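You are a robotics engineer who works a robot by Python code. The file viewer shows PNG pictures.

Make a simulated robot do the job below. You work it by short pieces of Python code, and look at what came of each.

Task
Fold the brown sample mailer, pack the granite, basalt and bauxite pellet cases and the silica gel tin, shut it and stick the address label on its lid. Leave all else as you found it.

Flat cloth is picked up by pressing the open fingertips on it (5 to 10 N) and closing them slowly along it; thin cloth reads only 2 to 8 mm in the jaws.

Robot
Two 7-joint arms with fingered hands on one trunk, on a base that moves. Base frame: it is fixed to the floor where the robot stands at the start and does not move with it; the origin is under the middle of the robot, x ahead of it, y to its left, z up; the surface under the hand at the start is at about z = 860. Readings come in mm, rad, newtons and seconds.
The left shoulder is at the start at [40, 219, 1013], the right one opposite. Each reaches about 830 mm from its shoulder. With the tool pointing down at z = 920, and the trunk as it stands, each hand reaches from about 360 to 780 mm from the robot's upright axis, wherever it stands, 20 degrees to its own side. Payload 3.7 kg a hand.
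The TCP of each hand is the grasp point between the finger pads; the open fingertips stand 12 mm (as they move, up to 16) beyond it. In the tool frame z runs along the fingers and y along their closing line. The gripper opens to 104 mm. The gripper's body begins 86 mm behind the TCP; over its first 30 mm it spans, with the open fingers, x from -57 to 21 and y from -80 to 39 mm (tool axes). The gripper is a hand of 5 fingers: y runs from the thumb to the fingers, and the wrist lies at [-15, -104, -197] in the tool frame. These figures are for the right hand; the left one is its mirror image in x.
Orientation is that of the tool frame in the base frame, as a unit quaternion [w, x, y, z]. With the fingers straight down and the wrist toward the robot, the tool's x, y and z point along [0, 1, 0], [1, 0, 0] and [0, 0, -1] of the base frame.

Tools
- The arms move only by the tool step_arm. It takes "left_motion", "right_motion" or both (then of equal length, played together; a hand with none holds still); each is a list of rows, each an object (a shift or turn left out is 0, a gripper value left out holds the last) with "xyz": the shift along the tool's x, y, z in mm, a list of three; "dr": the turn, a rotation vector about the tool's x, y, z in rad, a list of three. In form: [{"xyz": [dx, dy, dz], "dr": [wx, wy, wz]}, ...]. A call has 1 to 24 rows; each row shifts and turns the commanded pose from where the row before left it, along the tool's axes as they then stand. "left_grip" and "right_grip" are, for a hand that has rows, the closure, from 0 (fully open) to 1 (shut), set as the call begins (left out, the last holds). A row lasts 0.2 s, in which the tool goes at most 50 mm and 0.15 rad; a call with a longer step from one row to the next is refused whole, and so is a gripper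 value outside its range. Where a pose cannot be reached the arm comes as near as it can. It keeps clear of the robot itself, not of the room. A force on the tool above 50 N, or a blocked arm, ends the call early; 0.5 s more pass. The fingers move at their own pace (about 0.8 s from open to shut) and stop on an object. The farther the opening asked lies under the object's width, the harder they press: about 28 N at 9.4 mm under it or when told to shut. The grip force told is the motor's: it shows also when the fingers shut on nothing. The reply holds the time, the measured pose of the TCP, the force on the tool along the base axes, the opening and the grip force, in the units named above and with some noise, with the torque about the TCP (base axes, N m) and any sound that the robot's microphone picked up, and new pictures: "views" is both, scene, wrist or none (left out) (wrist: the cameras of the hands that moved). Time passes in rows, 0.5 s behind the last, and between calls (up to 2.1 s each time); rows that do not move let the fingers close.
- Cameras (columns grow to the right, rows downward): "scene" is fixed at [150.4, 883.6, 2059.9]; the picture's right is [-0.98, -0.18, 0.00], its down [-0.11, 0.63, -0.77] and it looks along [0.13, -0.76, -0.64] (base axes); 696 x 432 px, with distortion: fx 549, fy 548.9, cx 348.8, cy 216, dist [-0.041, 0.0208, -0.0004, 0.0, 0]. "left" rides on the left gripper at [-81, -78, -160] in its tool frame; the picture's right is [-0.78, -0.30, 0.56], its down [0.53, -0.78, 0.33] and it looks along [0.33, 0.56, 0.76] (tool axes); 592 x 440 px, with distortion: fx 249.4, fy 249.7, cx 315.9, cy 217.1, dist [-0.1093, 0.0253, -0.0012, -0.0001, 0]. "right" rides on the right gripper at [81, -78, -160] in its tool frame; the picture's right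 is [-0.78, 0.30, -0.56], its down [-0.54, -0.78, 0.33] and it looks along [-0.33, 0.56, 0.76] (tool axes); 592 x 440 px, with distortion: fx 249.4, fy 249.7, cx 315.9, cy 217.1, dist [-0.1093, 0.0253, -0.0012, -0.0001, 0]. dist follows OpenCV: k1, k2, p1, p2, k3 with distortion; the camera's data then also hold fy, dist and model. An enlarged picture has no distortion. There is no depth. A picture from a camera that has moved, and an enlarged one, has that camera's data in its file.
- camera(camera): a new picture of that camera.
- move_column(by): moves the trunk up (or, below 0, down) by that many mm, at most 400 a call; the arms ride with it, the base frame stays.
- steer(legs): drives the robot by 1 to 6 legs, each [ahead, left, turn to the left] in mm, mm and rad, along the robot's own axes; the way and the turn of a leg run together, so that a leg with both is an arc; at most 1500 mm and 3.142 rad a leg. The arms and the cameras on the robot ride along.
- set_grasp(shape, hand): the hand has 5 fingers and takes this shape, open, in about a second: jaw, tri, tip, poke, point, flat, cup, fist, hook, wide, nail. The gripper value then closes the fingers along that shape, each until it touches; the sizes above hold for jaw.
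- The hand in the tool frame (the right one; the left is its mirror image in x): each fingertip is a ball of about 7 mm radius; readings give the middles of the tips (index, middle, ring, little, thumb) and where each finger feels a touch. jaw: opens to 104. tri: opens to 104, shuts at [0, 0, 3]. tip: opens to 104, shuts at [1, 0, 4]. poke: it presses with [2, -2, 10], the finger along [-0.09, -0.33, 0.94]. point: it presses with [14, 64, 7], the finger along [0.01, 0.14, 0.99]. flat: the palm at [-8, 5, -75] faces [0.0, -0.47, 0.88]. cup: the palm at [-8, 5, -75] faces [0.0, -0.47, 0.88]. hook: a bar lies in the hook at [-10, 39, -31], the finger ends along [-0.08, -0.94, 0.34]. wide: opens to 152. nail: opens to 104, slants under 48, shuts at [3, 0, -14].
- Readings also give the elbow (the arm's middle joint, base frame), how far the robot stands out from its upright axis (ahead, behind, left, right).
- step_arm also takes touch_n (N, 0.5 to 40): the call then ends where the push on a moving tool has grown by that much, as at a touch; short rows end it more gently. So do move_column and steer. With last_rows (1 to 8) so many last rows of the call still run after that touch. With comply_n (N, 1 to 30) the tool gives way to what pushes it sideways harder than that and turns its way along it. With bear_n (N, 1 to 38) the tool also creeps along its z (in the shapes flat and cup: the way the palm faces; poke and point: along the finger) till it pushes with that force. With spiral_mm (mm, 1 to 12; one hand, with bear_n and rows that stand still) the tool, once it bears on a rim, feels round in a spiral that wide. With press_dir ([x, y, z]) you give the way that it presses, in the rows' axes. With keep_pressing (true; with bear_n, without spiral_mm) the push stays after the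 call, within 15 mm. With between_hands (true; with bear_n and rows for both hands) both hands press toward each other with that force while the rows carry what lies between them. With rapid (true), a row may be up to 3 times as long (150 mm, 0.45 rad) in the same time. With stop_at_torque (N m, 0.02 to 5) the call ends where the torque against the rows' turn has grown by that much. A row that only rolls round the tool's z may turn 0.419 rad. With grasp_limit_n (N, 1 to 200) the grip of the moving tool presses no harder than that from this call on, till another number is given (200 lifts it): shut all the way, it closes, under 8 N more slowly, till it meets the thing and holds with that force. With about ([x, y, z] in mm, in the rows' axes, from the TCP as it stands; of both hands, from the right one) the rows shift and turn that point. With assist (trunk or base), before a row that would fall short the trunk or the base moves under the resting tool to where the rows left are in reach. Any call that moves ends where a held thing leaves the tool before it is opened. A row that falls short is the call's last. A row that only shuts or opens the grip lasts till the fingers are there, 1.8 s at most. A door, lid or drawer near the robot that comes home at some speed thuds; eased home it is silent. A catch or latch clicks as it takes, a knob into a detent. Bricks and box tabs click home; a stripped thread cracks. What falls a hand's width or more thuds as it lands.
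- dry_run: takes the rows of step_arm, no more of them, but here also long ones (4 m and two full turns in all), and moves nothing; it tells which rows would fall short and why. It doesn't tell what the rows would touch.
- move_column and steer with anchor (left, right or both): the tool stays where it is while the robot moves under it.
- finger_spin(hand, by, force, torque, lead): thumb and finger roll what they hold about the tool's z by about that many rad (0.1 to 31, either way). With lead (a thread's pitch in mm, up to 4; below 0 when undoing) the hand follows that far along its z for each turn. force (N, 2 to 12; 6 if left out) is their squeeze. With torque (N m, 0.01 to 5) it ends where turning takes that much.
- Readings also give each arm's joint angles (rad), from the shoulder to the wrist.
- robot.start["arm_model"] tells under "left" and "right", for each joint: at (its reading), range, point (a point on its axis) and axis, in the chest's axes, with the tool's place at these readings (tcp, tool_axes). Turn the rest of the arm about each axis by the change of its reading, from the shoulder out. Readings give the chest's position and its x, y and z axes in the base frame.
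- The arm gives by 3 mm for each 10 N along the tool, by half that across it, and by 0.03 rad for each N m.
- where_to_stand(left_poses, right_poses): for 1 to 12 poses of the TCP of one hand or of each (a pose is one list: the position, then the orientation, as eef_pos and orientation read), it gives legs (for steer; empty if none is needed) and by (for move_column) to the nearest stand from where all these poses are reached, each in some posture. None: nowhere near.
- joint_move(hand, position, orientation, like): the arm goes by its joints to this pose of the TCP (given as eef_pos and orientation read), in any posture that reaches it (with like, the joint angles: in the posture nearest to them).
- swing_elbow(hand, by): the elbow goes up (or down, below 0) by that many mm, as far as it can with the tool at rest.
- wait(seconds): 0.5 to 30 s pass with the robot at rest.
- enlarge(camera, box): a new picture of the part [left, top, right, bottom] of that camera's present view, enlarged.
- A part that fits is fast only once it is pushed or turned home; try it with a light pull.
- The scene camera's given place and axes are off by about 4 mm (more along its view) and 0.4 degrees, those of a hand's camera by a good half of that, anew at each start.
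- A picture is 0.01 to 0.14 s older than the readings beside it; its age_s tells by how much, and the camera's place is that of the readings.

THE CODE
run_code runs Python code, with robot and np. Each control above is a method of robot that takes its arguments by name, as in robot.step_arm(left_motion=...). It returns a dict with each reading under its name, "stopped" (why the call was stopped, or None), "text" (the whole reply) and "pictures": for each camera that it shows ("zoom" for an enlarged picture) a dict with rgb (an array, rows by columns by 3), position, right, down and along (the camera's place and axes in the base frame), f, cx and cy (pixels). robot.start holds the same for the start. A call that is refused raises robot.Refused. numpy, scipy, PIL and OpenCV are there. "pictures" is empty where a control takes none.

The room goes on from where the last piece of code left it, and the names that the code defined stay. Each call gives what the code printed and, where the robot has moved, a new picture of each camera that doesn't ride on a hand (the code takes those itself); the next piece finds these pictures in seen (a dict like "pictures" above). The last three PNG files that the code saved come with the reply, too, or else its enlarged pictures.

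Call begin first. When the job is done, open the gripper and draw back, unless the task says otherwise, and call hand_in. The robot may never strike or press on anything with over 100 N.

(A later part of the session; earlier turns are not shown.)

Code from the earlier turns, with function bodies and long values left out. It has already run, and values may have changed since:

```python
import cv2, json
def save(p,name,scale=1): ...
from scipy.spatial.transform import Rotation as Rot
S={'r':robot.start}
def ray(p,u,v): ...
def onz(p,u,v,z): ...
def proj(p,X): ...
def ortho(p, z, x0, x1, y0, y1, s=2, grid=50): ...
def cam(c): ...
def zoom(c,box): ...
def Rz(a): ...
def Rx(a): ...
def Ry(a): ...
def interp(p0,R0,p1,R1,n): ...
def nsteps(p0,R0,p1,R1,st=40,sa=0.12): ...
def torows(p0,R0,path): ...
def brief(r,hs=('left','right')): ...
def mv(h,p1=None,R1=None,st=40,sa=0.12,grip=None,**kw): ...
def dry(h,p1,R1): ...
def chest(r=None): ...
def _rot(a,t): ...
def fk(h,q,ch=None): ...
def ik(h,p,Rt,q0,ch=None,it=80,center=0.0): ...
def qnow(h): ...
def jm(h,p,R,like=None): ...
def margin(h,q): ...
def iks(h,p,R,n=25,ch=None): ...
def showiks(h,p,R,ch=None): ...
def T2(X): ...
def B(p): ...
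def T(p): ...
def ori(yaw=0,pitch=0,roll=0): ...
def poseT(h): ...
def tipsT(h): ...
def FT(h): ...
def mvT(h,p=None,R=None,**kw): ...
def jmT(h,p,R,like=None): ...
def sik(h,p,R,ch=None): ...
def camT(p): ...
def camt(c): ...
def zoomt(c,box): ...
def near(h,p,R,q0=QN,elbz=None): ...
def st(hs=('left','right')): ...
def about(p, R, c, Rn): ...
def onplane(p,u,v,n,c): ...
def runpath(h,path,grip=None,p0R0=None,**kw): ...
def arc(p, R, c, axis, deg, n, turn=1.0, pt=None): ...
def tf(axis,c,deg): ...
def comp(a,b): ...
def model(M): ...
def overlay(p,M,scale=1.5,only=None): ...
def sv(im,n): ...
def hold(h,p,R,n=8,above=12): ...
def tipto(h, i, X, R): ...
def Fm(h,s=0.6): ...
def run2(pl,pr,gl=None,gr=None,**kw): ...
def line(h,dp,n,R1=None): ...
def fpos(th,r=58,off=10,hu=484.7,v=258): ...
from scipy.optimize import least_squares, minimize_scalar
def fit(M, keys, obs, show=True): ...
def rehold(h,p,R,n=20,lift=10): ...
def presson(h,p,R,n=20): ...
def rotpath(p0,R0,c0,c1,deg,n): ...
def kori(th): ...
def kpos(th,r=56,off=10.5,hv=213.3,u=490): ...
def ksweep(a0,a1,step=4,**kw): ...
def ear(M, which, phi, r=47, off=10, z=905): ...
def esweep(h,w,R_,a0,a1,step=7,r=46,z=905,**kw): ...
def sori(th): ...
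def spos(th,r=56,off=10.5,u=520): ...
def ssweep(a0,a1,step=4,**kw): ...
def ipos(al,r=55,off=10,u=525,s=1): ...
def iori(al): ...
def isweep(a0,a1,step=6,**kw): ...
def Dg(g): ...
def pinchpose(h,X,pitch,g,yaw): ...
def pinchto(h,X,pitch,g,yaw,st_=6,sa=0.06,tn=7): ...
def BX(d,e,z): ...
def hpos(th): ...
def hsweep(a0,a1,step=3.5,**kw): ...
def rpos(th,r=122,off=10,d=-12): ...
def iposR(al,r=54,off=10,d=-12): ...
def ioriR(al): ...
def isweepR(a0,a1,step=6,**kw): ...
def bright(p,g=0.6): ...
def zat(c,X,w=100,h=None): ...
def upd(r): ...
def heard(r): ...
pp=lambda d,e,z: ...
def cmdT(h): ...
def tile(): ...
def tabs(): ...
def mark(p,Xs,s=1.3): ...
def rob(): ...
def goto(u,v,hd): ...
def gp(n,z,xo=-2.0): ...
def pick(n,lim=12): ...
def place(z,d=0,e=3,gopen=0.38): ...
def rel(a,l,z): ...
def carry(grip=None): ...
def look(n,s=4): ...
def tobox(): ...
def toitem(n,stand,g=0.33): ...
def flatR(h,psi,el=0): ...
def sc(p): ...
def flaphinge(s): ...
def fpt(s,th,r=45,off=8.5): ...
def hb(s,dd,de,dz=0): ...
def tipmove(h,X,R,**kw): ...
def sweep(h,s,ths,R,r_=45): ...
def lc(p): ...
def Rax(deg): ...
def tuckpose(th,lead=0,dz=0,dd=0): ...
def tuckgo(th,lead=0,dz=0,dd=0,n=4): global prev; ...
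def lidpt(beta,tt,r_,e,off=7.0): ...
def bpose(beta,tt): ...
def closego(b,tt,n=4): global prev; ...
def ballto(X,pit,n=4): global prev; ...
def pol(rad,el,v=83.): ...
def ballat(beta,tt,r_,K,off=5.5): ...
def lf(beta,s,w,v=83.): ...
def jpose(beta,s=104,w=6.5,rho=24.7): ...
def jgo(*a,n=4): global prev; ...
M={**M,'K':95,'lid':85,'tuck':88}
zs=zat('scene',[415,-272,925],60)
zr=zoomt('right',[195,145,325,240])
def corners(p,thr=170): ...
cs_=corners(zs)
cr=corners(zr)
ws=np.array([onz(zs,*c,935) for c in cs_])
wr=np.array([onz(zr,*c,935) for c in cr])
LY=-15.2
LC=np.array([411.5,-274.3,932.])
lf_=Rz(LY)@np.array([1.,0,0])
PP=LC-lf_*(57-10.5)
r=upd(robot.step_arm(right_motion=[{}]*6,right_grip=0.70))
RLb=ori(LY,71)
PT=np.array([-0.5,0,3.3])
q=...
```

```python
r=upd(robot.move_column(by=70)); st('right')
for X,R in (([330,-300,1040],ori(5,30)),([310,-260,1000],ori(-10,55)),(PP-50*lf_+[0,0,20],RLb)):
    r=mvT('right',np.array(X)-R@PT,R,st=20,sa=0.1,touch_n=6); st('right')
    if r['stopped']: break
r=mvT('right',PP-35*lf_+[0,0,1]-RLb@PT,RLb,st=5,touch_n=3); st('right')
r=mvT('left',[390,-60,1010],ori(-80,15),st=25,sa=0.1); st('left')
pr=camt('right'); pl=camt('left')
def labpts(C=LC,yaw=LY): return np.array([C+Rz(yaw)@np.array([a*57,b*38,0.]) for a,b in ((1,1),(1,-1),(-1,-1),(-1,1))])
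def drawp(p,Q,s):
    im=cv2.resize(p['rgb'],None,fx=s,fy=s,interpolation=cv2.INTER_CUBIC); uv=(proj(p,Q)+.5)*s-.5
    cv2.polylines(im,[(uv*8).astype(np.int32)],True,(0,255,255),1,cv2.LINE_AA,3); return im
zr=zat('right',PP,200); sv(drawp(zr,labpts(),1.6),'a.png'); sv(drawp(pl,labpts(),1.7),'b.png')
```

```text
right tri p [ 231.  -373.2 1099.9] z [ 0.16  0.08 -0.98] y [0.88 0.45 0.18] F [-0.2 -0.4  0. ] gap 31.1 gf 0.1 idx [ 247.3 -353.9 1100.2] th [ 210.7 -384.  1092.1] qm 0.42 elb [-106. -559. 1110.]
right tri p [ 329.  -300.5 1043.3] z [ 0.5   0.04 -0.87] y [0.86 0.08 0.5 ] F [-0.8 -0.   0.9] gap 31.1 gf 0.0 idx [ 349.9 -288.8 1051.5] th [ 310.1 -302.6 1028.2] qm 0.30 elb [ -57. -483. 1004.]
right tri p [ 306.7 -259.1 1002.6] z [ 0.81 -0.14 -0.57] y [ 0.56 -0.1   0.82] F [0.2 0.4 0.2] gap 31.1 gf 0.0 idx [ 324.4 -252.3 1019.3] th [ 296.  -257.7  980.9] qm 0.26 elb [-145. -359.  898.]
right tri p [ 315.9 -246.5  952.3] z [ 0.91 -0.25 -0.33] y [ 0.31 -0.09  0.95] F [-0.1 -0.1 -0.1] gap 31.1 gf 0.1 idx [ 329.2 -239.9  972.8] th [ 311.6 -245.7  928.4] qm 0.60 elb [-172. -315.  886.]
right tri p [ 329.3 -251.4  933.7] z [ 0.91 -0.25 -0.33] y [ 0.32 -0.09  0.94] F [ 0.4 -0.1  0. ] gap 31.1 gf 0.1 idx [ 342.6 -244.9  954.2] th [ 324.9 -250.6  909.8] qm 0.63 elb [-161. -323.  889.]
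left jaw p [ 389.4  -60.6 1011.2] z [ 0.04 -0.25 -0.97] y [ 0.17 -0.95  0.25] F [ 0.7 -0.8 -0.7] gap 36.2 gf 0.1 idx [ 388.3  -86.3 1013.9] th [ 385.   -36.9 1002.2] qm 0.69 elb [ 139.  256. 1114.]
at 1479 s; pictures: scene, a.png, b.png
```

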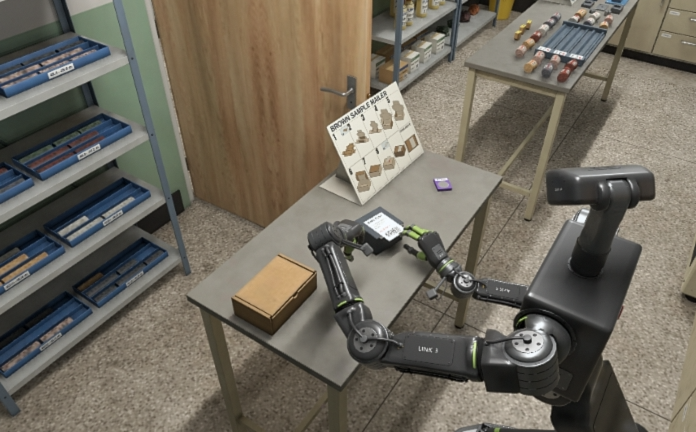

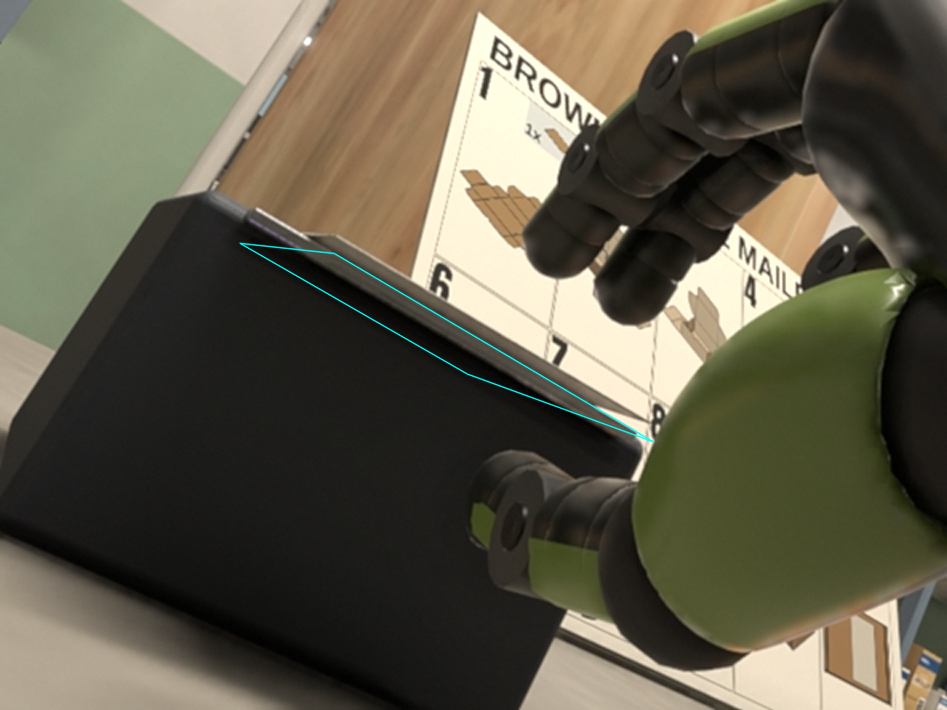

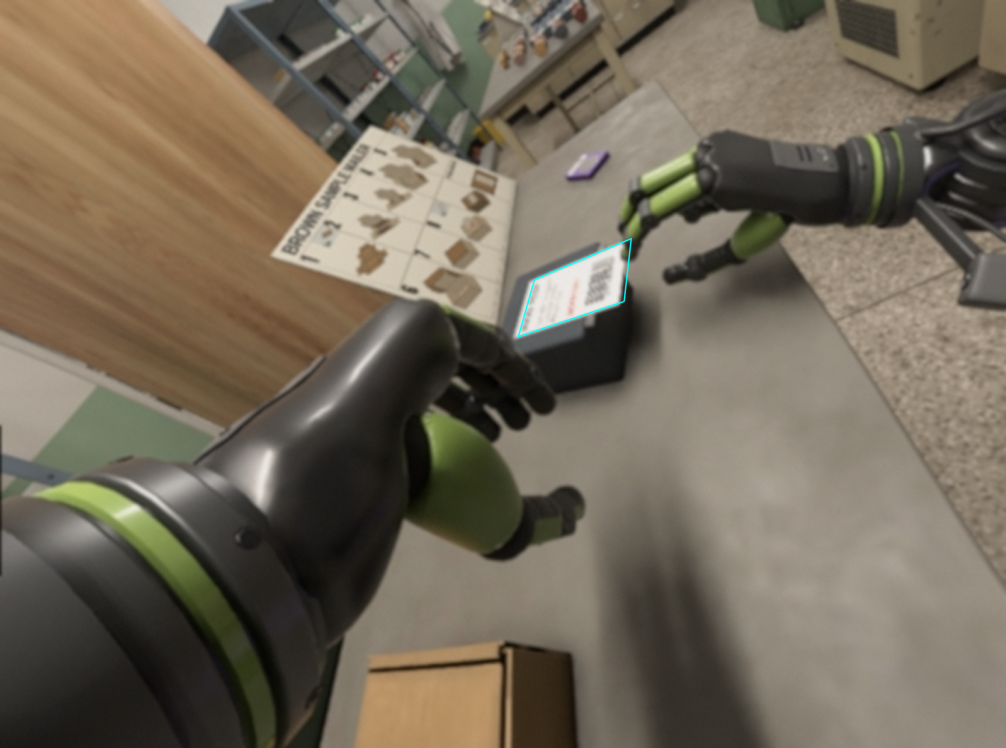

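```python
t=tipsT('right'); uv=(proj(zr,t[[0,1,4]])+.5)*1.6-.5; print(uv.round())
for px in ((328,235),(645,420)):
    o,w=ray(zr,px[0]/1.6,px[1]/1.6); s=((LC-57*lf_-o)@lf_)/(w@lf_); print((o+s*w).round(1))
print(labpts().round(1))
print([ (o+w*np.linalg.norm(X-o)-X).round(1) for X,(o,w) in zip(t[[0,1,4]],[ray(zr,a/1.6,b/1.6) for a,b in ((556,243),(630,290),(505,489))])])
```

```text
[[555. 230.]
 [634. 281.]
 [514. 500.]]
[ 367.1 -220.2  934.2]
[ 347.5 -292.5  934.8]
[[ 476.5 -252.6  932. ]
 [ 456.5 -325.9  932. ]
 [ 346.5 -296.   932. ]
 [ 366.5 -222.7  932. ]]
[array([-0.5, -1.4, -2. ]), array([ 0.2, -0.3, -1.9]), array([1.3, 1.5, 0.7])]
at 1479 s; pictures: none, as the robot has not moved
```

```python
LC=np.array([410.8,-272.5,934.5]); PP=LC-lf_*(57-10.5)
r=mvT('right',PP-12*lf_+[0,0,0.5]-RLb@PT,RLb,st=5,touch_n=2)
r=mvT('right',PP+[0,0,0.5]-RLb@PT,RLb,st=3,touch_n=2); st('right')
r=upd(robot.step_arm(right_motion=[{}]*4,right_grip=0.88)); st('right')
za=zat('right',PP,160)
r=upd(robot.step_arm(right_motion=[{}]*7,right_grip=1.0,grasp_limit_n=14)); st('right')
zr=zat('right',PP,160); sv(np.hstack([za['rgb'],zr['rgb']]),'a.png')
save(zat('scene',PP+[30,0,0],60),'b.png',1.3); save(zat('left',PP+[20,0,0],120),'c.png',1.5)
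```

```text
right tri p [ 364.2 -256.9  935.9] z [ 0.91 -0.25 -0.32] y [ 0.31 -0.08  0.95] F [0.8 0.1 0.4] gap 31.1 gf 0.0 idx [ 377.3 -250.3  956.5] th [ 360.  -256.2  912. ] qm 0.62 elb [-128. -320.  892.]
right tri p [ 363.7 -256.9  935.6] z [ 0.91 -0.25 -0.32] y [ 0.31 -0.08  0.95] F [ 0.5  0.3 -0.4] gap 11.9 gf 0.0 idx [ 374.5 -251.8  947. ] th [ 362.1 -256.6  921.1] qm 0.62 elb [-128. -320.  892.]
  >> left_mean force: [0.09, -0.01, 0.19] | right_mean force: [-0.22, 0.09, 0.2]
right tri p [ 364.2 -257.1  936.2] z [ 0.92 -0.25 -0.31] y [ 0.3  -0.08  0.95] F [ 1.7 -0.4  2.7] gap 0.0 gf 14.0 idx [ 372.4 -249.2  939.4] th [ 364.1 -257.6  930. ] qm 0.63 elb [-127. -322.  894.]
  >> left_mean force: [0.17, -0.11, 0.02] | right_mean force: [0.98, -0.84, 1.49] | right_touch: [[9.7, 0.4, 6.0], [-9.0, 1.1, 5.1], -, -, [-0.6, -0.7, 0.5]]
at 1487 s; pictures: scene, a.png, b.png, c.png
```

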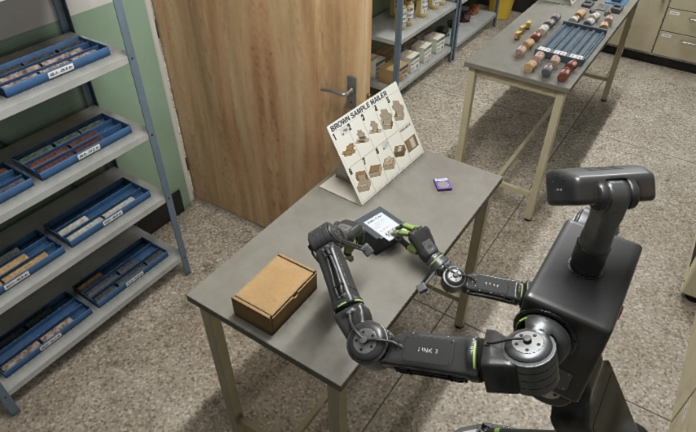

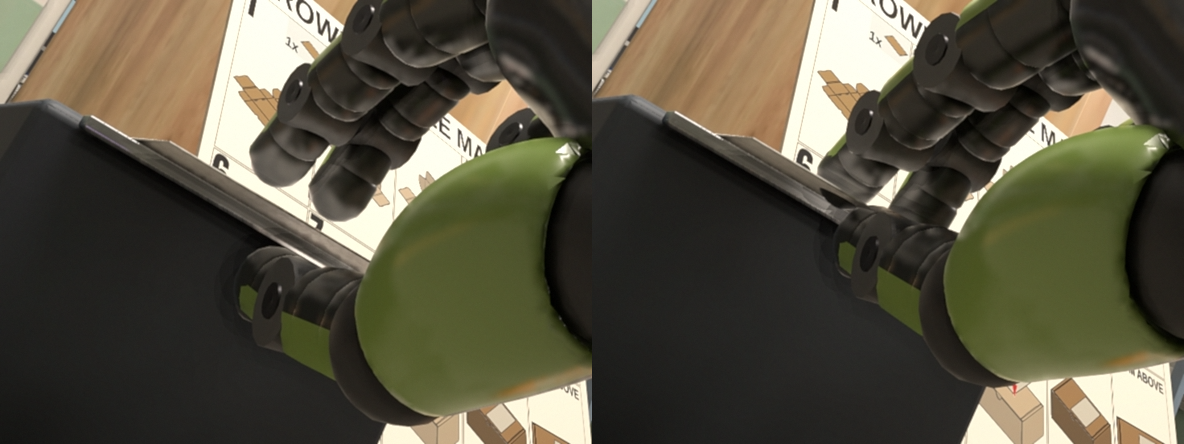

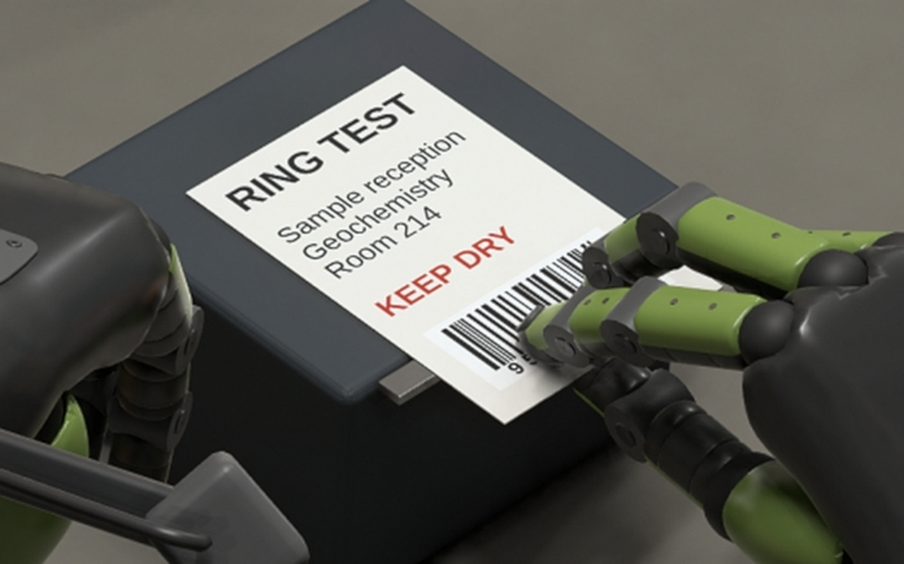

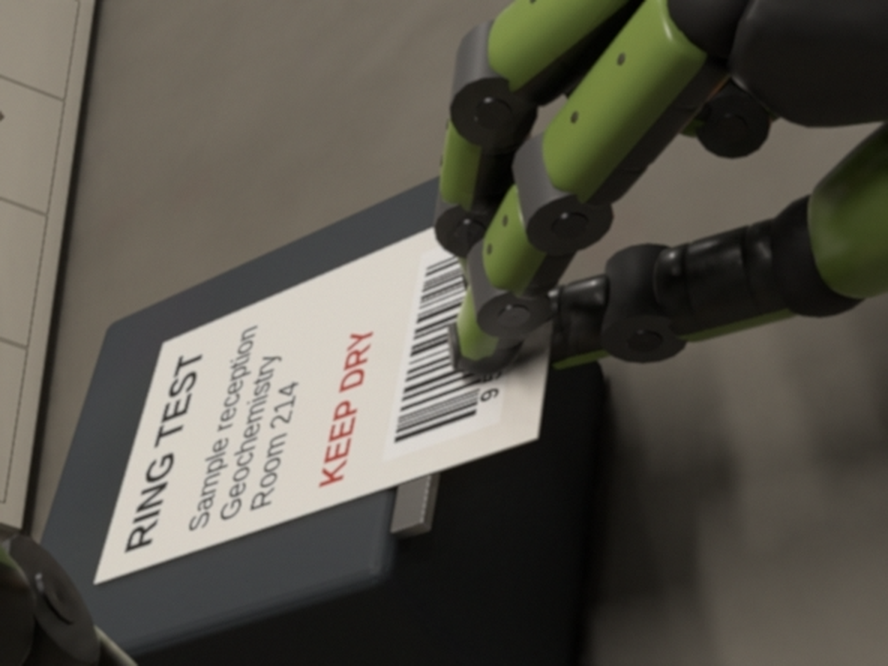

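```python
p0,R0=poseT('right'); prev=(p0,R0)
def rgo(p,R=None,n=3,**kw):
    global prev
    R=prev[1] if R is None else R
    r=runpath('right',interp(*prev,np.array(p,float),R,n),p0R0=prev,**kw); prev=(np.array(p,float),R)
    F=Fm('right'); print(poseT('right')[0].round(1),'F',np.round(F,1),np.round(S['r']['right_wrist_torque'],2),S['r']['right_finger_gap'],S['r'].get('right_touch'),r['stopped']); return F
for b,u in ((2,1),(5,2),(9,3.5),(16,6)):
    F=rgo(p0-b*lf_+[0,0,u])
    if np.linalg.norm(F)>9: break
save(zat('scene',PP+[30,0,0],60),'b.png',1.3); save(zat('left',PP+[20,0,0],120),'c.png',1.5)
```

```text
[ 363.  -257.   937.3] F [ 4.9 -0.7  0.8] [-0.01 -0.06  0.  ] 0.0 [[7.8, 1.3, 6.1], [-8.2, 1.3, 4.8], None, None, [0.1, -0.9, 1.0]] None
[ 357.9 -255.5  937.7] F [-0.5 -0.1  0.6] [-0.08 -0.08  0.  ] 0.0 [[8.6, -0.1, 4.7], [-8.8, 0.2, 5.3], None, None, [0.5, -1.9, 0.2]] None
[ 355.5 -254.1  939.2] F [0.7 0.1 0.4] [-0.01 -0.05  0.02] 0.0 [[9.3, 0.2, 5.9], [-7.8, 1.2, 5.0], None, None, [0.4, -1.5, 1.1]] None
[ 346.9 -253.9  942.9] F [0.2 0.1 0.4] [ 0.   -0.04  0.02] 0.0 [[9.2, -0.6, 4.8], [-8.2, 0.4, 4.8], None, None, [0.2, -0.4, 1.2]] None
at 1493 s; pictures: scene, b.png, c.png
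```

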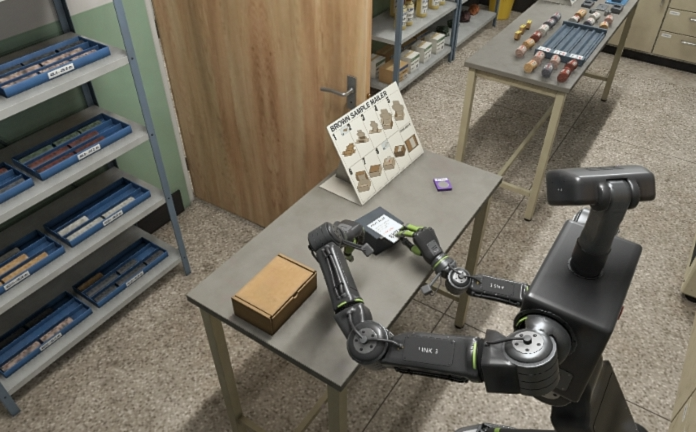

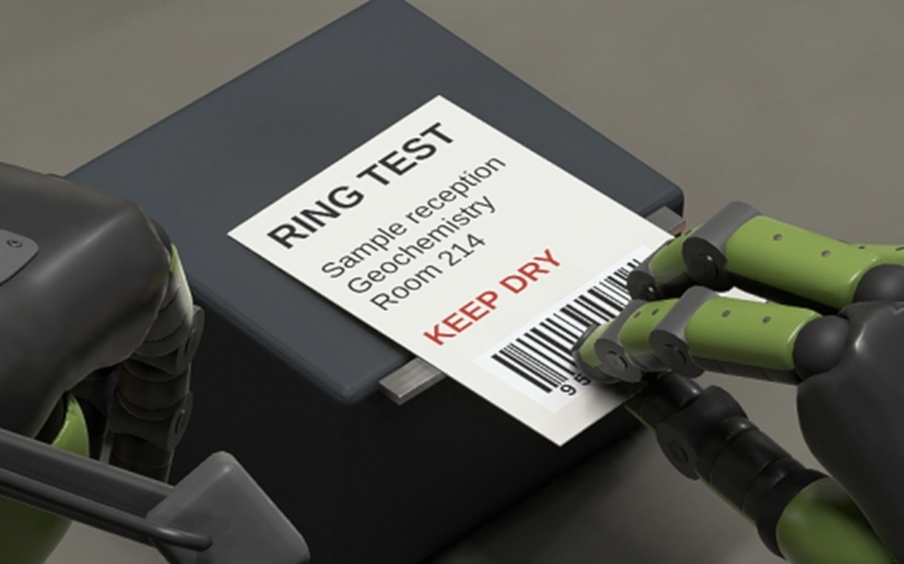

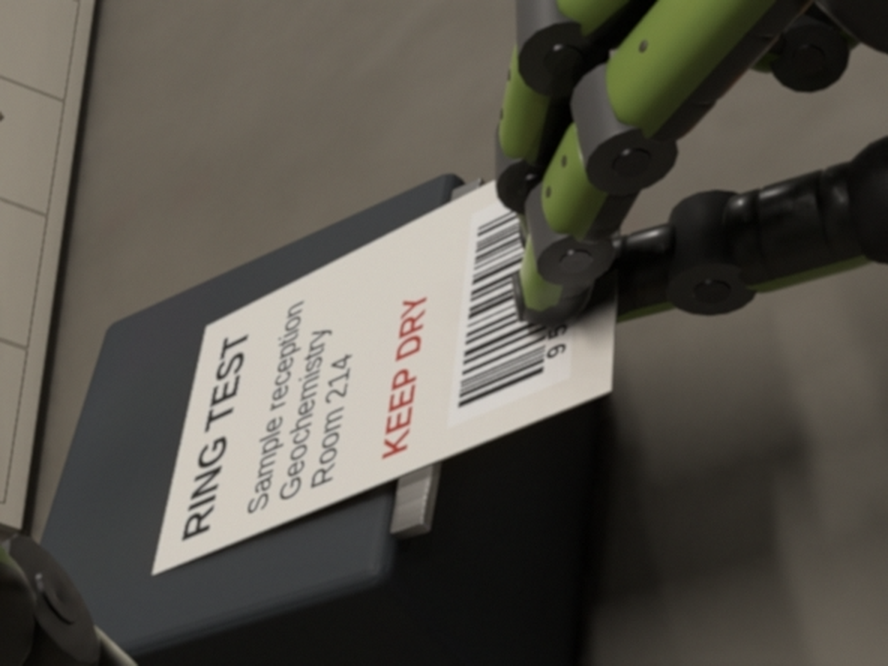

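```python
for b,u in ((20,16),(24,30),(28,48),(30,70)):
    F=rgo(p0-b*lf_+[0,0,u],n=4)
r=upd(robot.wait(seconds=1))
pt=poseT('right')[0]
zs=zat('scene',pt+[50,-12,-10],70); zl=zat('left',pt+[45,-10,-10],170); zr=zat('right',pt+[45,-10,-15],200)
save(zs,'a.png',1.3); save(zl,'b.png',1.5); save(zr,'c.png',1.5)
```

```text
[ 345.2 -253.   951.9] F [ 0.2 -0.   0.1] [ 0.01 -0.05 -0.02] 0.0 [[9.9, 0.4, 4.7], [-8.6, 0.3, 4.1], None, None, [-0.5, -1.0, 1.0]] None
[ 341.5 -251.   966. ] F [ 0.3 -0.3  0.2] [ 0.   -0.01  0.  ] 0.0 [[7.5, 1.1, 3.7], [-7.8, 0.0, 3.3], None, None, [0.4, 0.5, 2.3]] None
[ 335.9 -251.3  984.8] F [ 0.4 -0.1 -0.1] [ 0.01  0.   -0.02] 0.0 [[9.2, 0.3, 4.0], [-8.3, 1.0, 3.1], None, None, [-0.6, 0.4, 2.7]] None
[ 334.8 -249.8 1006.7] F [-0.2 -0.1 -0.3] [0.02 0.04 0.  ] 0.0 [[8.8, 0.9, 3.6], [-8.9, 1.1, 2.4], None, None, [0.5, 0.0, 2.4]] None
at 1501 s; pictures: scene, a.png, b.png, c.png
```

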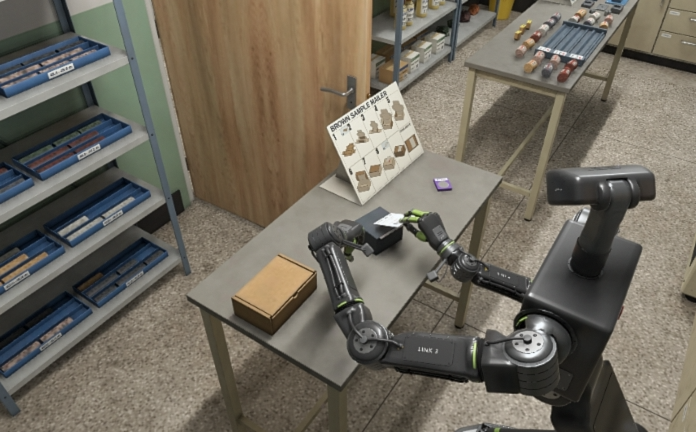

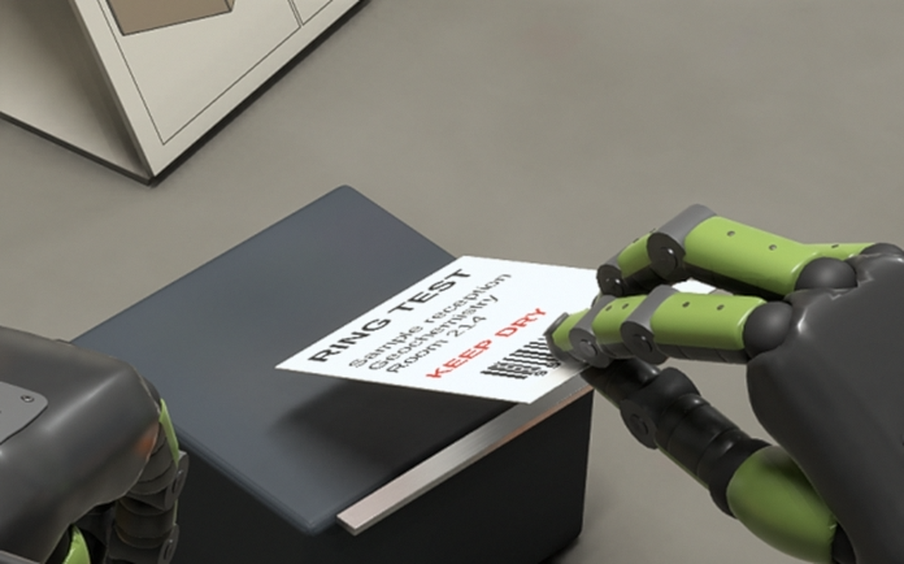

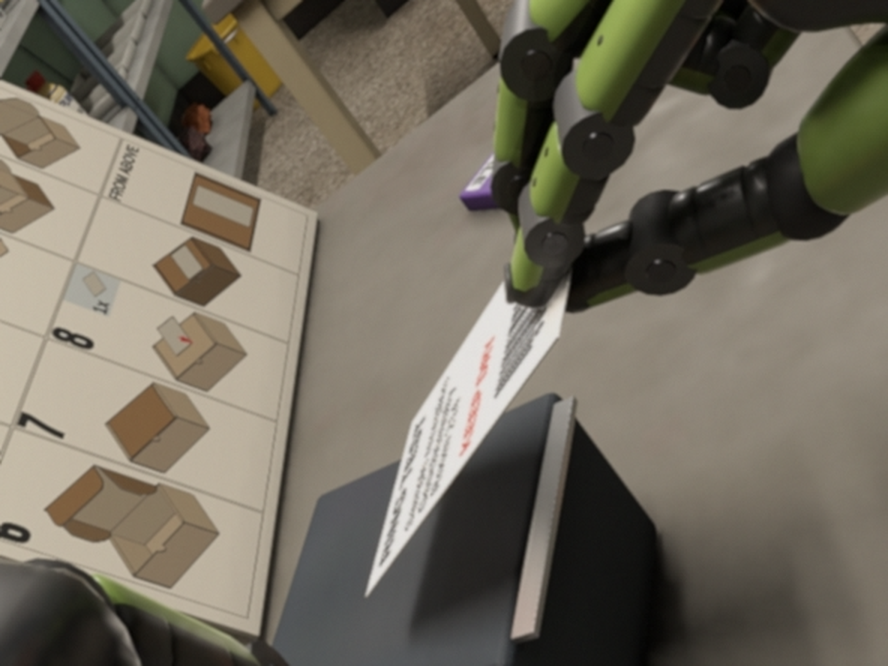

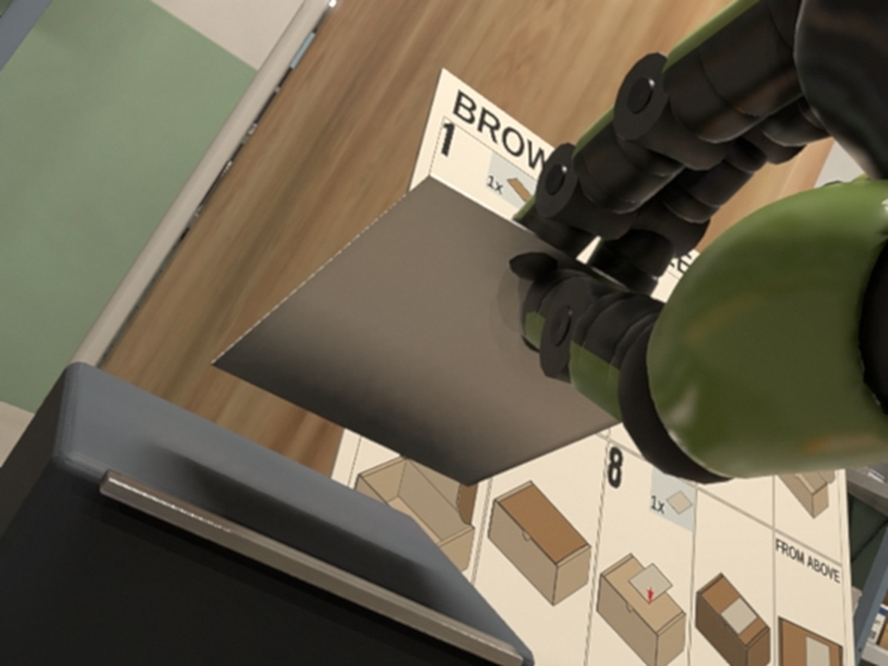

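```python
LQ={'fl':(57,38),'fr':(57,-38),'nr':(-57,-38),'nl':(-57,38)}
def labfit(obs,C0,e0):
    def res(x):
        R=Rot.from_euler('ZYX',x[3:],degrees=True).as_matrix()
        out=[]
        for p,k,u,v in obs:
            X=x[:3]+R@np.array([*LQ[k],0.]); out.append((proj(p,X)[0]-[u,v])/p['f']*np.linalg.norm(X-p['position']))
        return np.concatenate(out)
    s=least_squares(res,[*C0,*e0]); print('label',s.x.round(1),'res',s.fun.round(1))
    return s.x[:3],Rot.from_euler('ZYX',s.x[3:],degrees=True).as_matrix()
oR=[(zr,'nl',430/1.5,177/1.5),(zr,'fl',214/1.5,363/1.5),(zr,'fr',469/1.5,484/1.5)]
oS=[(zs,'fl',276/1.3,367/1.3),(zs,'fr',464/1.3,256/1.3),(zs,'nl',529/1.3,404/1.3)]
oL=[(zl,'fl',366/1.5,596/1.5),(zl,'nl',559/1.5,336/1.5),(zl,'fr',413/1.5,421/1.5)]
C0=pt+[42,-12,-28]
labfit(oR,C0,[-15,32,0]); labfit(oS,C0,[-15,32,0]); labfit(oR+oS+oL,C0,[-15,32,0])
Cl,Rl_=labfit(oR+oS,C0,[-15,32,0])
p,R=poseT('right'); CT=R.T@(Cl-p); RLT=R.T@Rl_; print(CT.round(1)); print(RLT.round(3))
print('pinch point on label',(Rl_.T@(p+R@np.array([0,0,2.8])-Cl)).round(1))
```

```text
label [ 381.8 -266.4  982.9  -16.6   27.8   -1.2] res [ 0. -0. -0. -0.  0.  0.]
label [ 376.5 -268.8  978.5  -16.3   27.5   -0.8] res [ 0. -0.  0. -0. -0. -0.]
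label [ 377.7 -263.9  981.8  -16.5   27.4   -0.9] res [-0.4  0.5 -1.4  0.8 -0.2  1.7 -3.5 -0.4 -3.2 -0.5 -3.4 -0.1  1.  -2.5  2.3 -3.2  1.2 -3.4]
label [ 374.2 -262.8  983.2  -16.3   27.2   -1.1] res [ 1.3 -0.4 -0.3 -0.1  1.6  0.8 -1.1  0.4 -0.9 -0.1 -0.5  1. ]
[-2.6 -9.  46.7]
[[-0.024  1.     0.007]
 [-0.15  -0.01   0.989]
 [ 0.988  0.022  0.151]]
pinch point on label [-44.8   1.5   2.3]
at 1501 s; pictures: none, as the robot has not moved
```

```python
CT=np.array([-2.6,-8,48.]); 
r=mvT('right',poseT('right')[0]+[-10,0,35],st=10)
r=mvT('left',[330,180,1080],ori(-60,15),st=25,sa=0.1)
r=goto(-50,130,0); st('right'); st('left')
r=upd(robot.swing_elbow(hand='right',by=60)); st('right')
def labpose(C,yaw,tilt):
    RL=Rot.from_euler('ZYX',[yaw,tilt,0],degrees=True).as_matrix(); R=RL@RLT.T; return np.array(C,float)-R@CT,R
def lab_by_far(X,yaw,tilt):
    RL=Rot.from_euler('ZYX',[yaw,tilt,0],degrees=True).as_matrix(); return labpose(np.array(X,float)-RL@np.array([57,0,0.]),yaw,tilt)
p,R=lab_by_far(BX(55,-20,975),M['yaw'],25); near('right',p,R,qnow('right'))
r=mvT('right',p,R,st=12,sa=0.06,touch_n=4); st('right')
r=upd(robot.set_grasp(shape='poke',hand='left'))
RP=ori(-70,30); near('left',BX(46,-20,945),RP,qnow('left'))
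r=mvT('left',BX(30,70,1030),RP,st=20,sa=0.1,touch_n=4); st('left')
zs=zat('scene',BX(0,-10,945),100); save(zs,'a.png',1.5); save(camt('left'),'b.png',1.6); save(camt('right'),'c.png',1.6)
```

```text
robot [-49.8 125.8  -0.3] None
right tri p [ 472.5  -84.8 1042. ] z [ 0.91 -0.25 -0.32] y [ 0.31 -0.08  0.95] F [ 0.6  0.1 -0.8] gap 0.0 gf 13.9 idx [ 480.4  -77.4 1045.3] th [ 473.3  -84.3 1036.8] qm 0.39 elb [  13. -159.  892.]
  >> right_touch: [[8.8, 0.2, 2.6], [-9.8, 1.9, 3.9], -, -, [-0.1, -0.4, 3.2]]
left jaw p [ 477.8  341.8 1078.3] z [ 0.13 -0.22 -0.97] y [ 0.48 -0.84  0.26] F [ 0.7 -0.1 -0.1] gap 36.2 gf 0.0 idx [ 485.5  317.2 1081.2] th [ 465.7  362.5 1069.1] qm 0.86 elb [ 167.  599. 1139.]
  >> right_touch: [[8.8, 0.2, 2.6], [-9.8, 1.9, 3.9], -, -, [-0.1, -0.4, 3.2]]
right tri p [ 471.7  -85.9 1042.1] z [ 0.92 -0.25 -0.32] y [ 0.31 -0.08  0.95] F [-0.6 -0.2  0.6] gap 0.0 gf 14.5 idx [ 479.5  -78.5 1045.4] th [ 472.4  -85.4 1036.9] qm 0.39 elb [  68. -261.  947.]
  >> right_touch: [[9.9, 0.1, 2.7], [-8.8, 1.6, 2.4], -, -, [0.0, 0.5, 2.8]]
right [ 0.42   0.298 -0.962  1.831 -1.324 -0.98   1.539] err 0.0 0.000 m 0.68 elb [ 125. -168.  923.]
right tri p [ 503.1   90.2 1021.2] z [ 0.96  0.01 -0.28] y [ 0.28 -0.01  0.96] F [ 0.1 -0.3  0.1] gap 0.0 gf 14.1 idx [ 508.1   99.7 1024. ] th [ 503.9   90.9 1016.1] qm 0.69 elb [ 124. -169.  926.]
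  >> right_touch: [[9.0, -0.9, 2.7], [-10.4, 0.9, 2.4], -, -, [-0.7, -0.2, 2.7]]
left [ 1.068  0.201 -0.9    0.881  1.8   -0.852 -1.094] err 0.0 0.000 m 0.60 elb [ 272.  396. 1059.]
left poke p [ 571.7  178.8 1029.4] z [ 0.17 -0.47 -0.87] y [ 0.3  -0.81  0.5 ] F [-0.4 -0.4 -0.2] gap 0.2 gf 0.0 idx [ 569.6  177.6 1026.5] th [ 558.8  199.1 1063.2] qm 0.87 elb [ 256.  475. 1086.]
  >> right_touch: [[9.2, -1.6, 2.3], [-10.3, 0.6, 2.2], -, -, [-0.3, -0.7, 2.8]]
at 1527 s; pictures: scene, a.png, b.png, c.png
```

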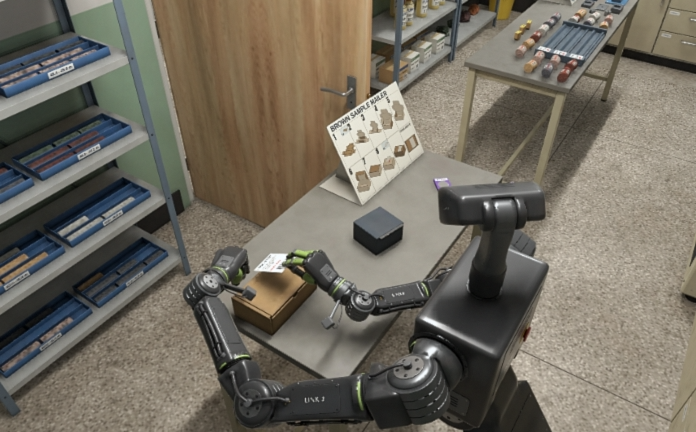

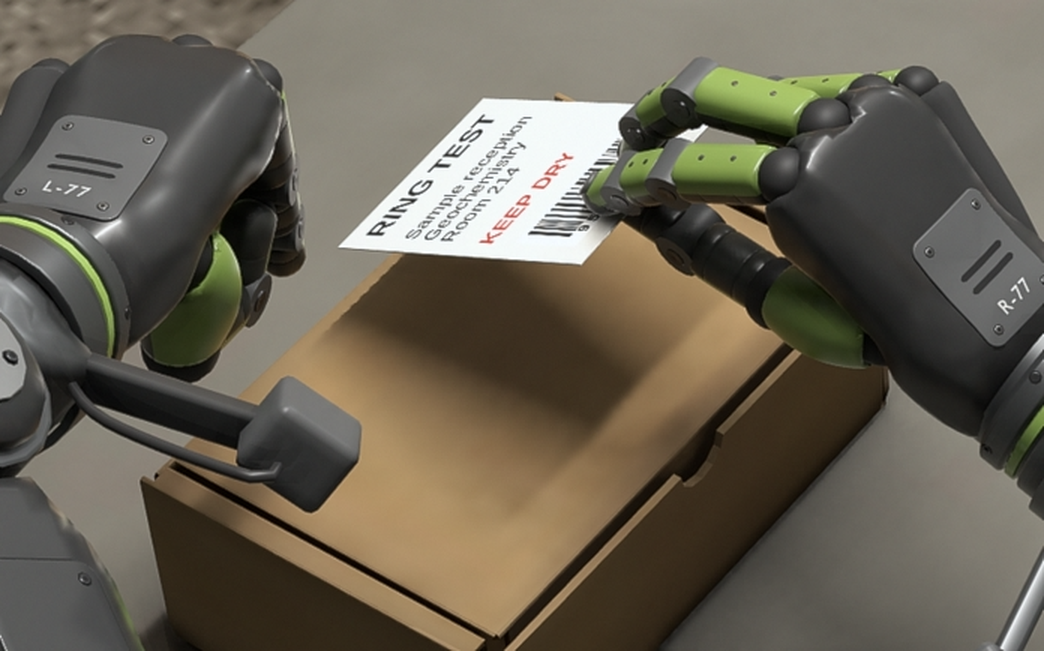

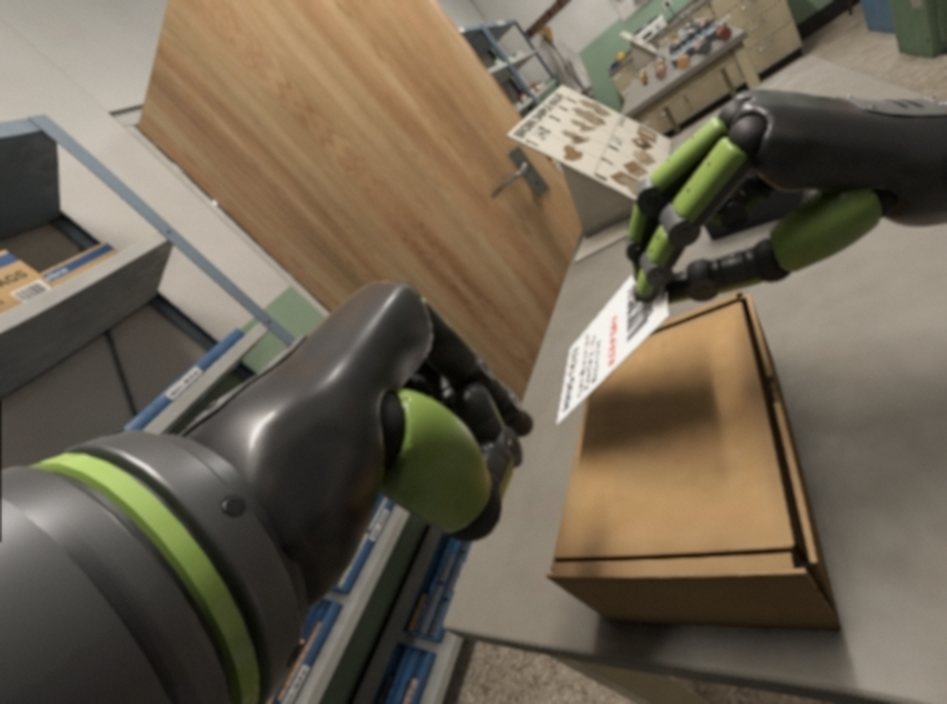

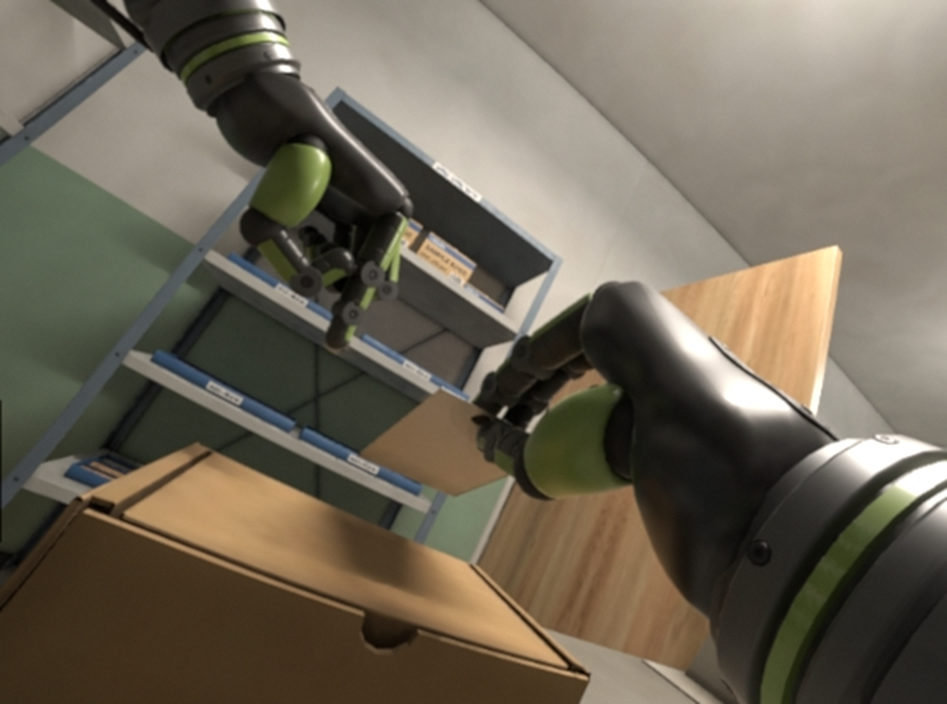

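```python
r=upd(robot.swing_elbow(hand='right',by=80)); st('right')
p,R=lab_by_far(BX(54,-20,941),M['yaw'],26.5)
r=mvT('right',p,R,st=5,sa=0.04,touch_n=3); st('right')
r=mvT('left',BX(20,95,1040),RP,st=20)
r=upd(robot.wait(seconds=1))
zs=zat('scene',BX(0,-5,935),90); save(zs,'a.png',1.6)
zl=zat('left',BX(0,-10,940),230); save(zl,'b.png',1.7)
zr=zat('right',BX(20,-20,945),200); save(zr,'c.png',1.5)
```

```text
right tri p [ 502.8   89.6 1020.8] z [ 0.96  0.01 -0.28] y [ 0.28 -0.01  0.96] F [-0.1 -0.8  0.2] gap 0.0 gf 13.5 idx [ 507.9   99.1 1023.6] th [ 503.5   89.2 1014.5] qm 0.62 elb [ 205. -209. 1002.]
  >> right_touch: [[8.8, -1.0, 2.4], [-9.6, 1.0, 2.2], -, -, [-0.1, -1.0, 2.9]]
right tri p [502.4  93.  989.5] z [ 0.95  0.02 -0.31] y [ 0.31 -0.01  0.95] F [-1.2 -0.2  0. ] gap 0.0 gf 14.0 idx [507.4 102.6 992.2] th [502.9  92.6 983.1] qm 0.64 elb [ 198. -206.  990.]
  >> right_touch: [[9.1, -1.1, 3.5], [-10.0, 0.5, 1.6], -, -, [-0.5, -0.7, 2.8]]
at 1533 s; pictures: scene, a.png, b.png, c.png
```

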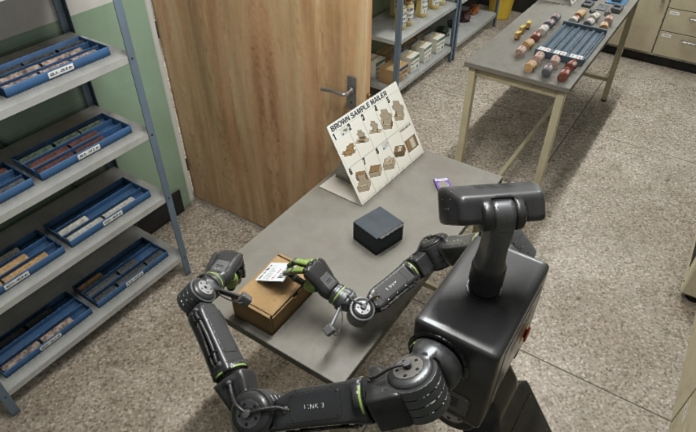

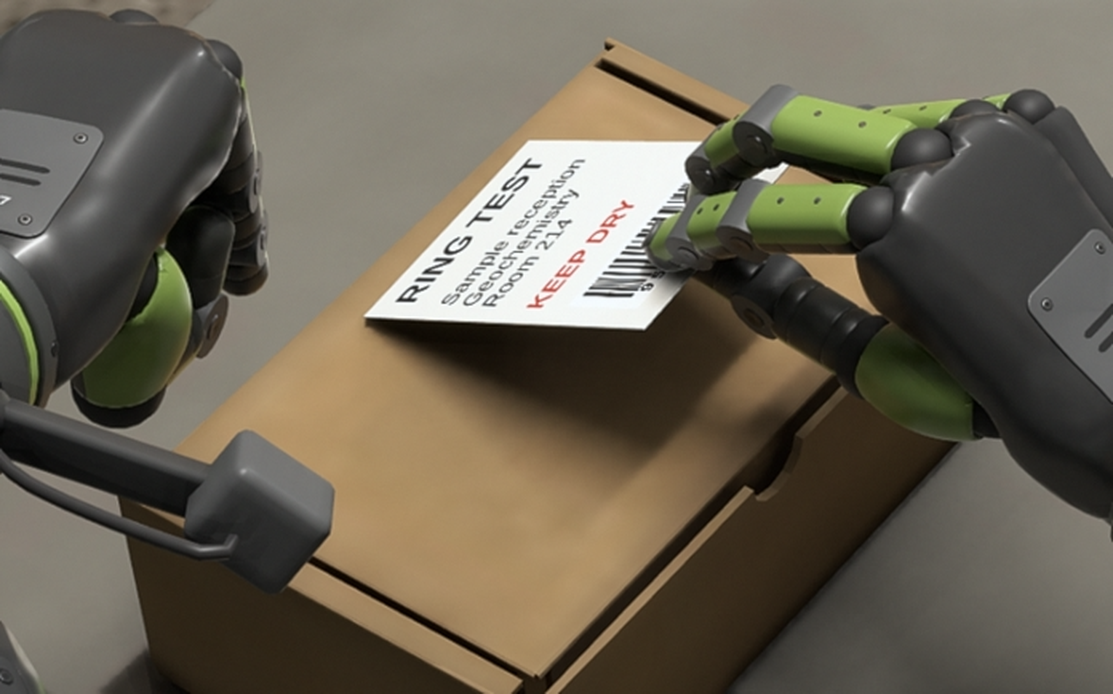

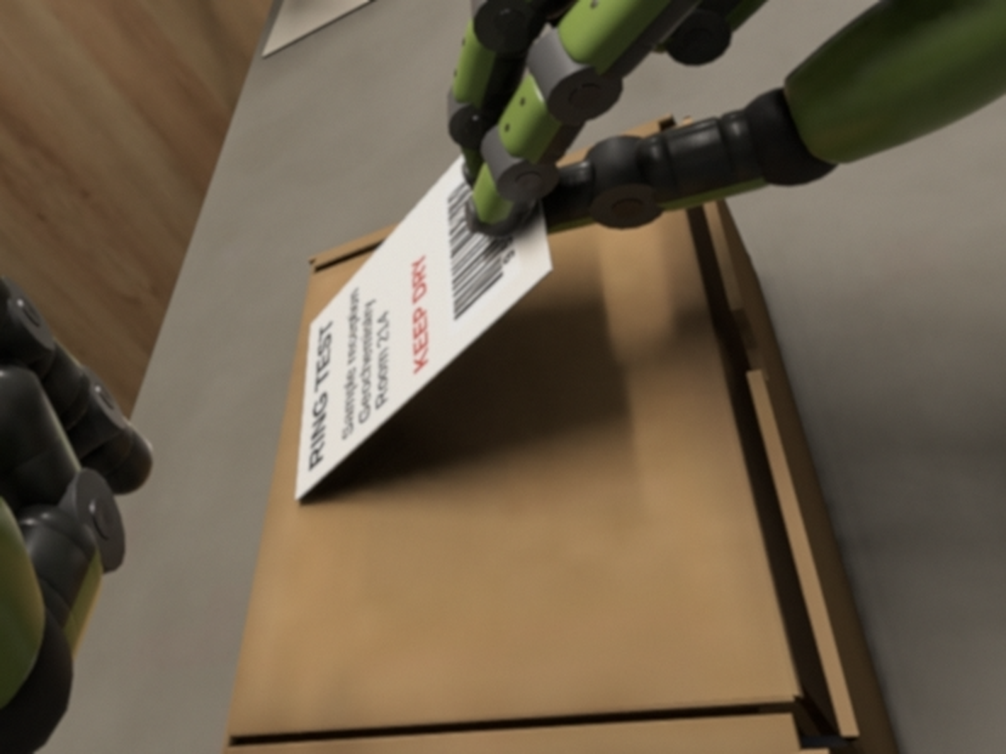

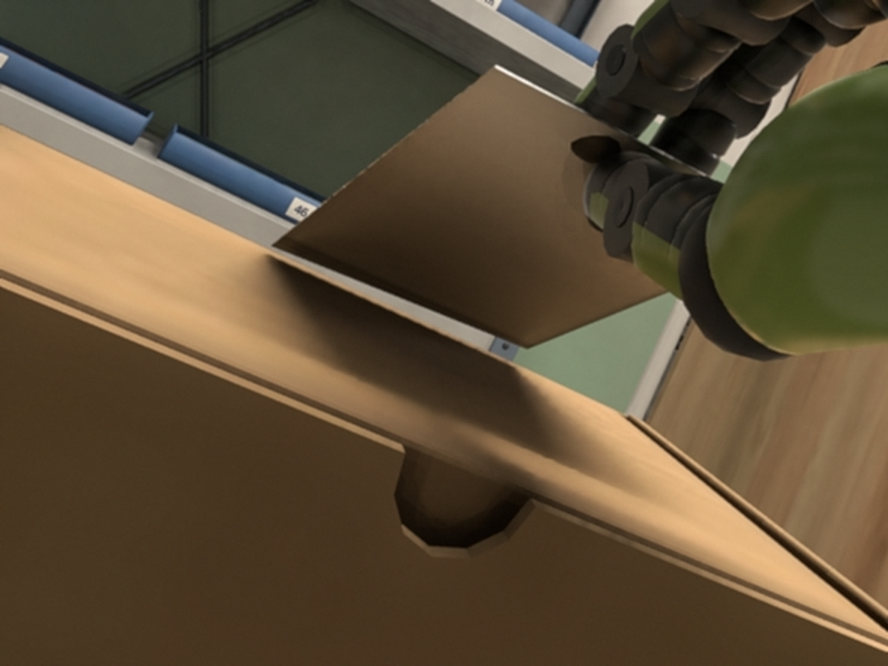

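```python
oS=[(zs,'fl',365/1.6,317/1.6),(zs,'fr',528/1.6,140/1.6),(zs,'nl',645/1.6,330/1.6)]
oL=[(zl,'fl',296/1.7,498/1.7),(zl,'fr',311/1.7,324/1.7),(zl,'nl',552/1.7,269/1.7)]
oR=[(zr,'nl',497/1.5,67/1.5),(zr,'fl',273/1.5,245/1.5),(zr,'fr',529/1.5,347/1.5)]
C0=BX(3,-20,966)
for nm,o in (('S',oS),('L',oL),('R',oR),('SR',oS+oR)):
    C,RL=labfit(o,C0,[0,27,0]); print(nm,[ (k,(C+RL@np.array([*LQ[k],0])).round(1).tolist()) for k in ('fl','fr')])
print('scene lid BR',onz(zs,597/1.6,66/1.6,935).round(1),'FL',onz(zs,537/1.6,675/1.6,935).round(1))
print('left lid BL',onz(zl,230/1.7,735/1.7,935).round(1),'BR',onz(zl,315/1.7,272/1.7,935).round(1),'FL',onz(zl,800/1.7,697/1.7,935).round(1))
print('left fl on lid',onz(zl,296/1.7,498/1.7,937).round(1),'fr',onz(zl,311/1.7,324/1.7,941).round(1))
print('scene fl',onz(zs,365/1.6,317/1.6,937).round(1),'fr',onz(zs,528/1.6,140/1.6,941).round(1))
print(model(M)['lid'].round(1))
```

```text
label [549.7  86.3 959.    1.5  26.9  -3.2] res [-0. -0.  0. -0. -0. -0.]
S [('fl', [598.5, 125.5, 931.3]), ('fr', [602.5, 49.7, 935.1])]
label [552.3  86.5 960.7   1.7  26.7  -2.8] res [-0. -0.  0.  0.  0. -0.]
L [('fl', [601.2, 125.9, 933.4]), ('fr', [605.2, 50.1, 936.7])]
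label [550.7  89.7 965.1   1.2  27.4  -3.3] res [ 0.  0.  0. -0. -0. -0.]
R [('fl', [599.5, 128.7, 936.9]), ('fr', [603.2, 52.9, 940.8])]
label [545.5  90.8 965.1   1.4  26.9  -3.3] res [-0.4  0.2 -0.1 -0.2 -0.1  0.3  0.6 -0.  -0.5 -0.1  0.7  0.3]
SR [('fl', [594.4, 129.9, 937.4]), ('fr', [598.3, 54.1, 941.3])]
scene lid BR [605.2  15.3 935. ] FL [475.3 200.4 935. ]
left lid BL [608.  200.9 935. ] BR [609.3  17.6 935. ] FL [480.1 199.9 935. ]
left fl on lid [598.3 129.2 937. ] fr [601.6  55.7 941. ]
scene fl [594.4 129.5 937. ] fr [598.2  54.2 941. ]
[[605.6 201.5 933.2]
 [477.1 202.4 933.2]
 [475.8  16.4 933.2]
 [604.3  15.5 933.2]]
at 1533 s; pictures: none, as the robot has not moved
```

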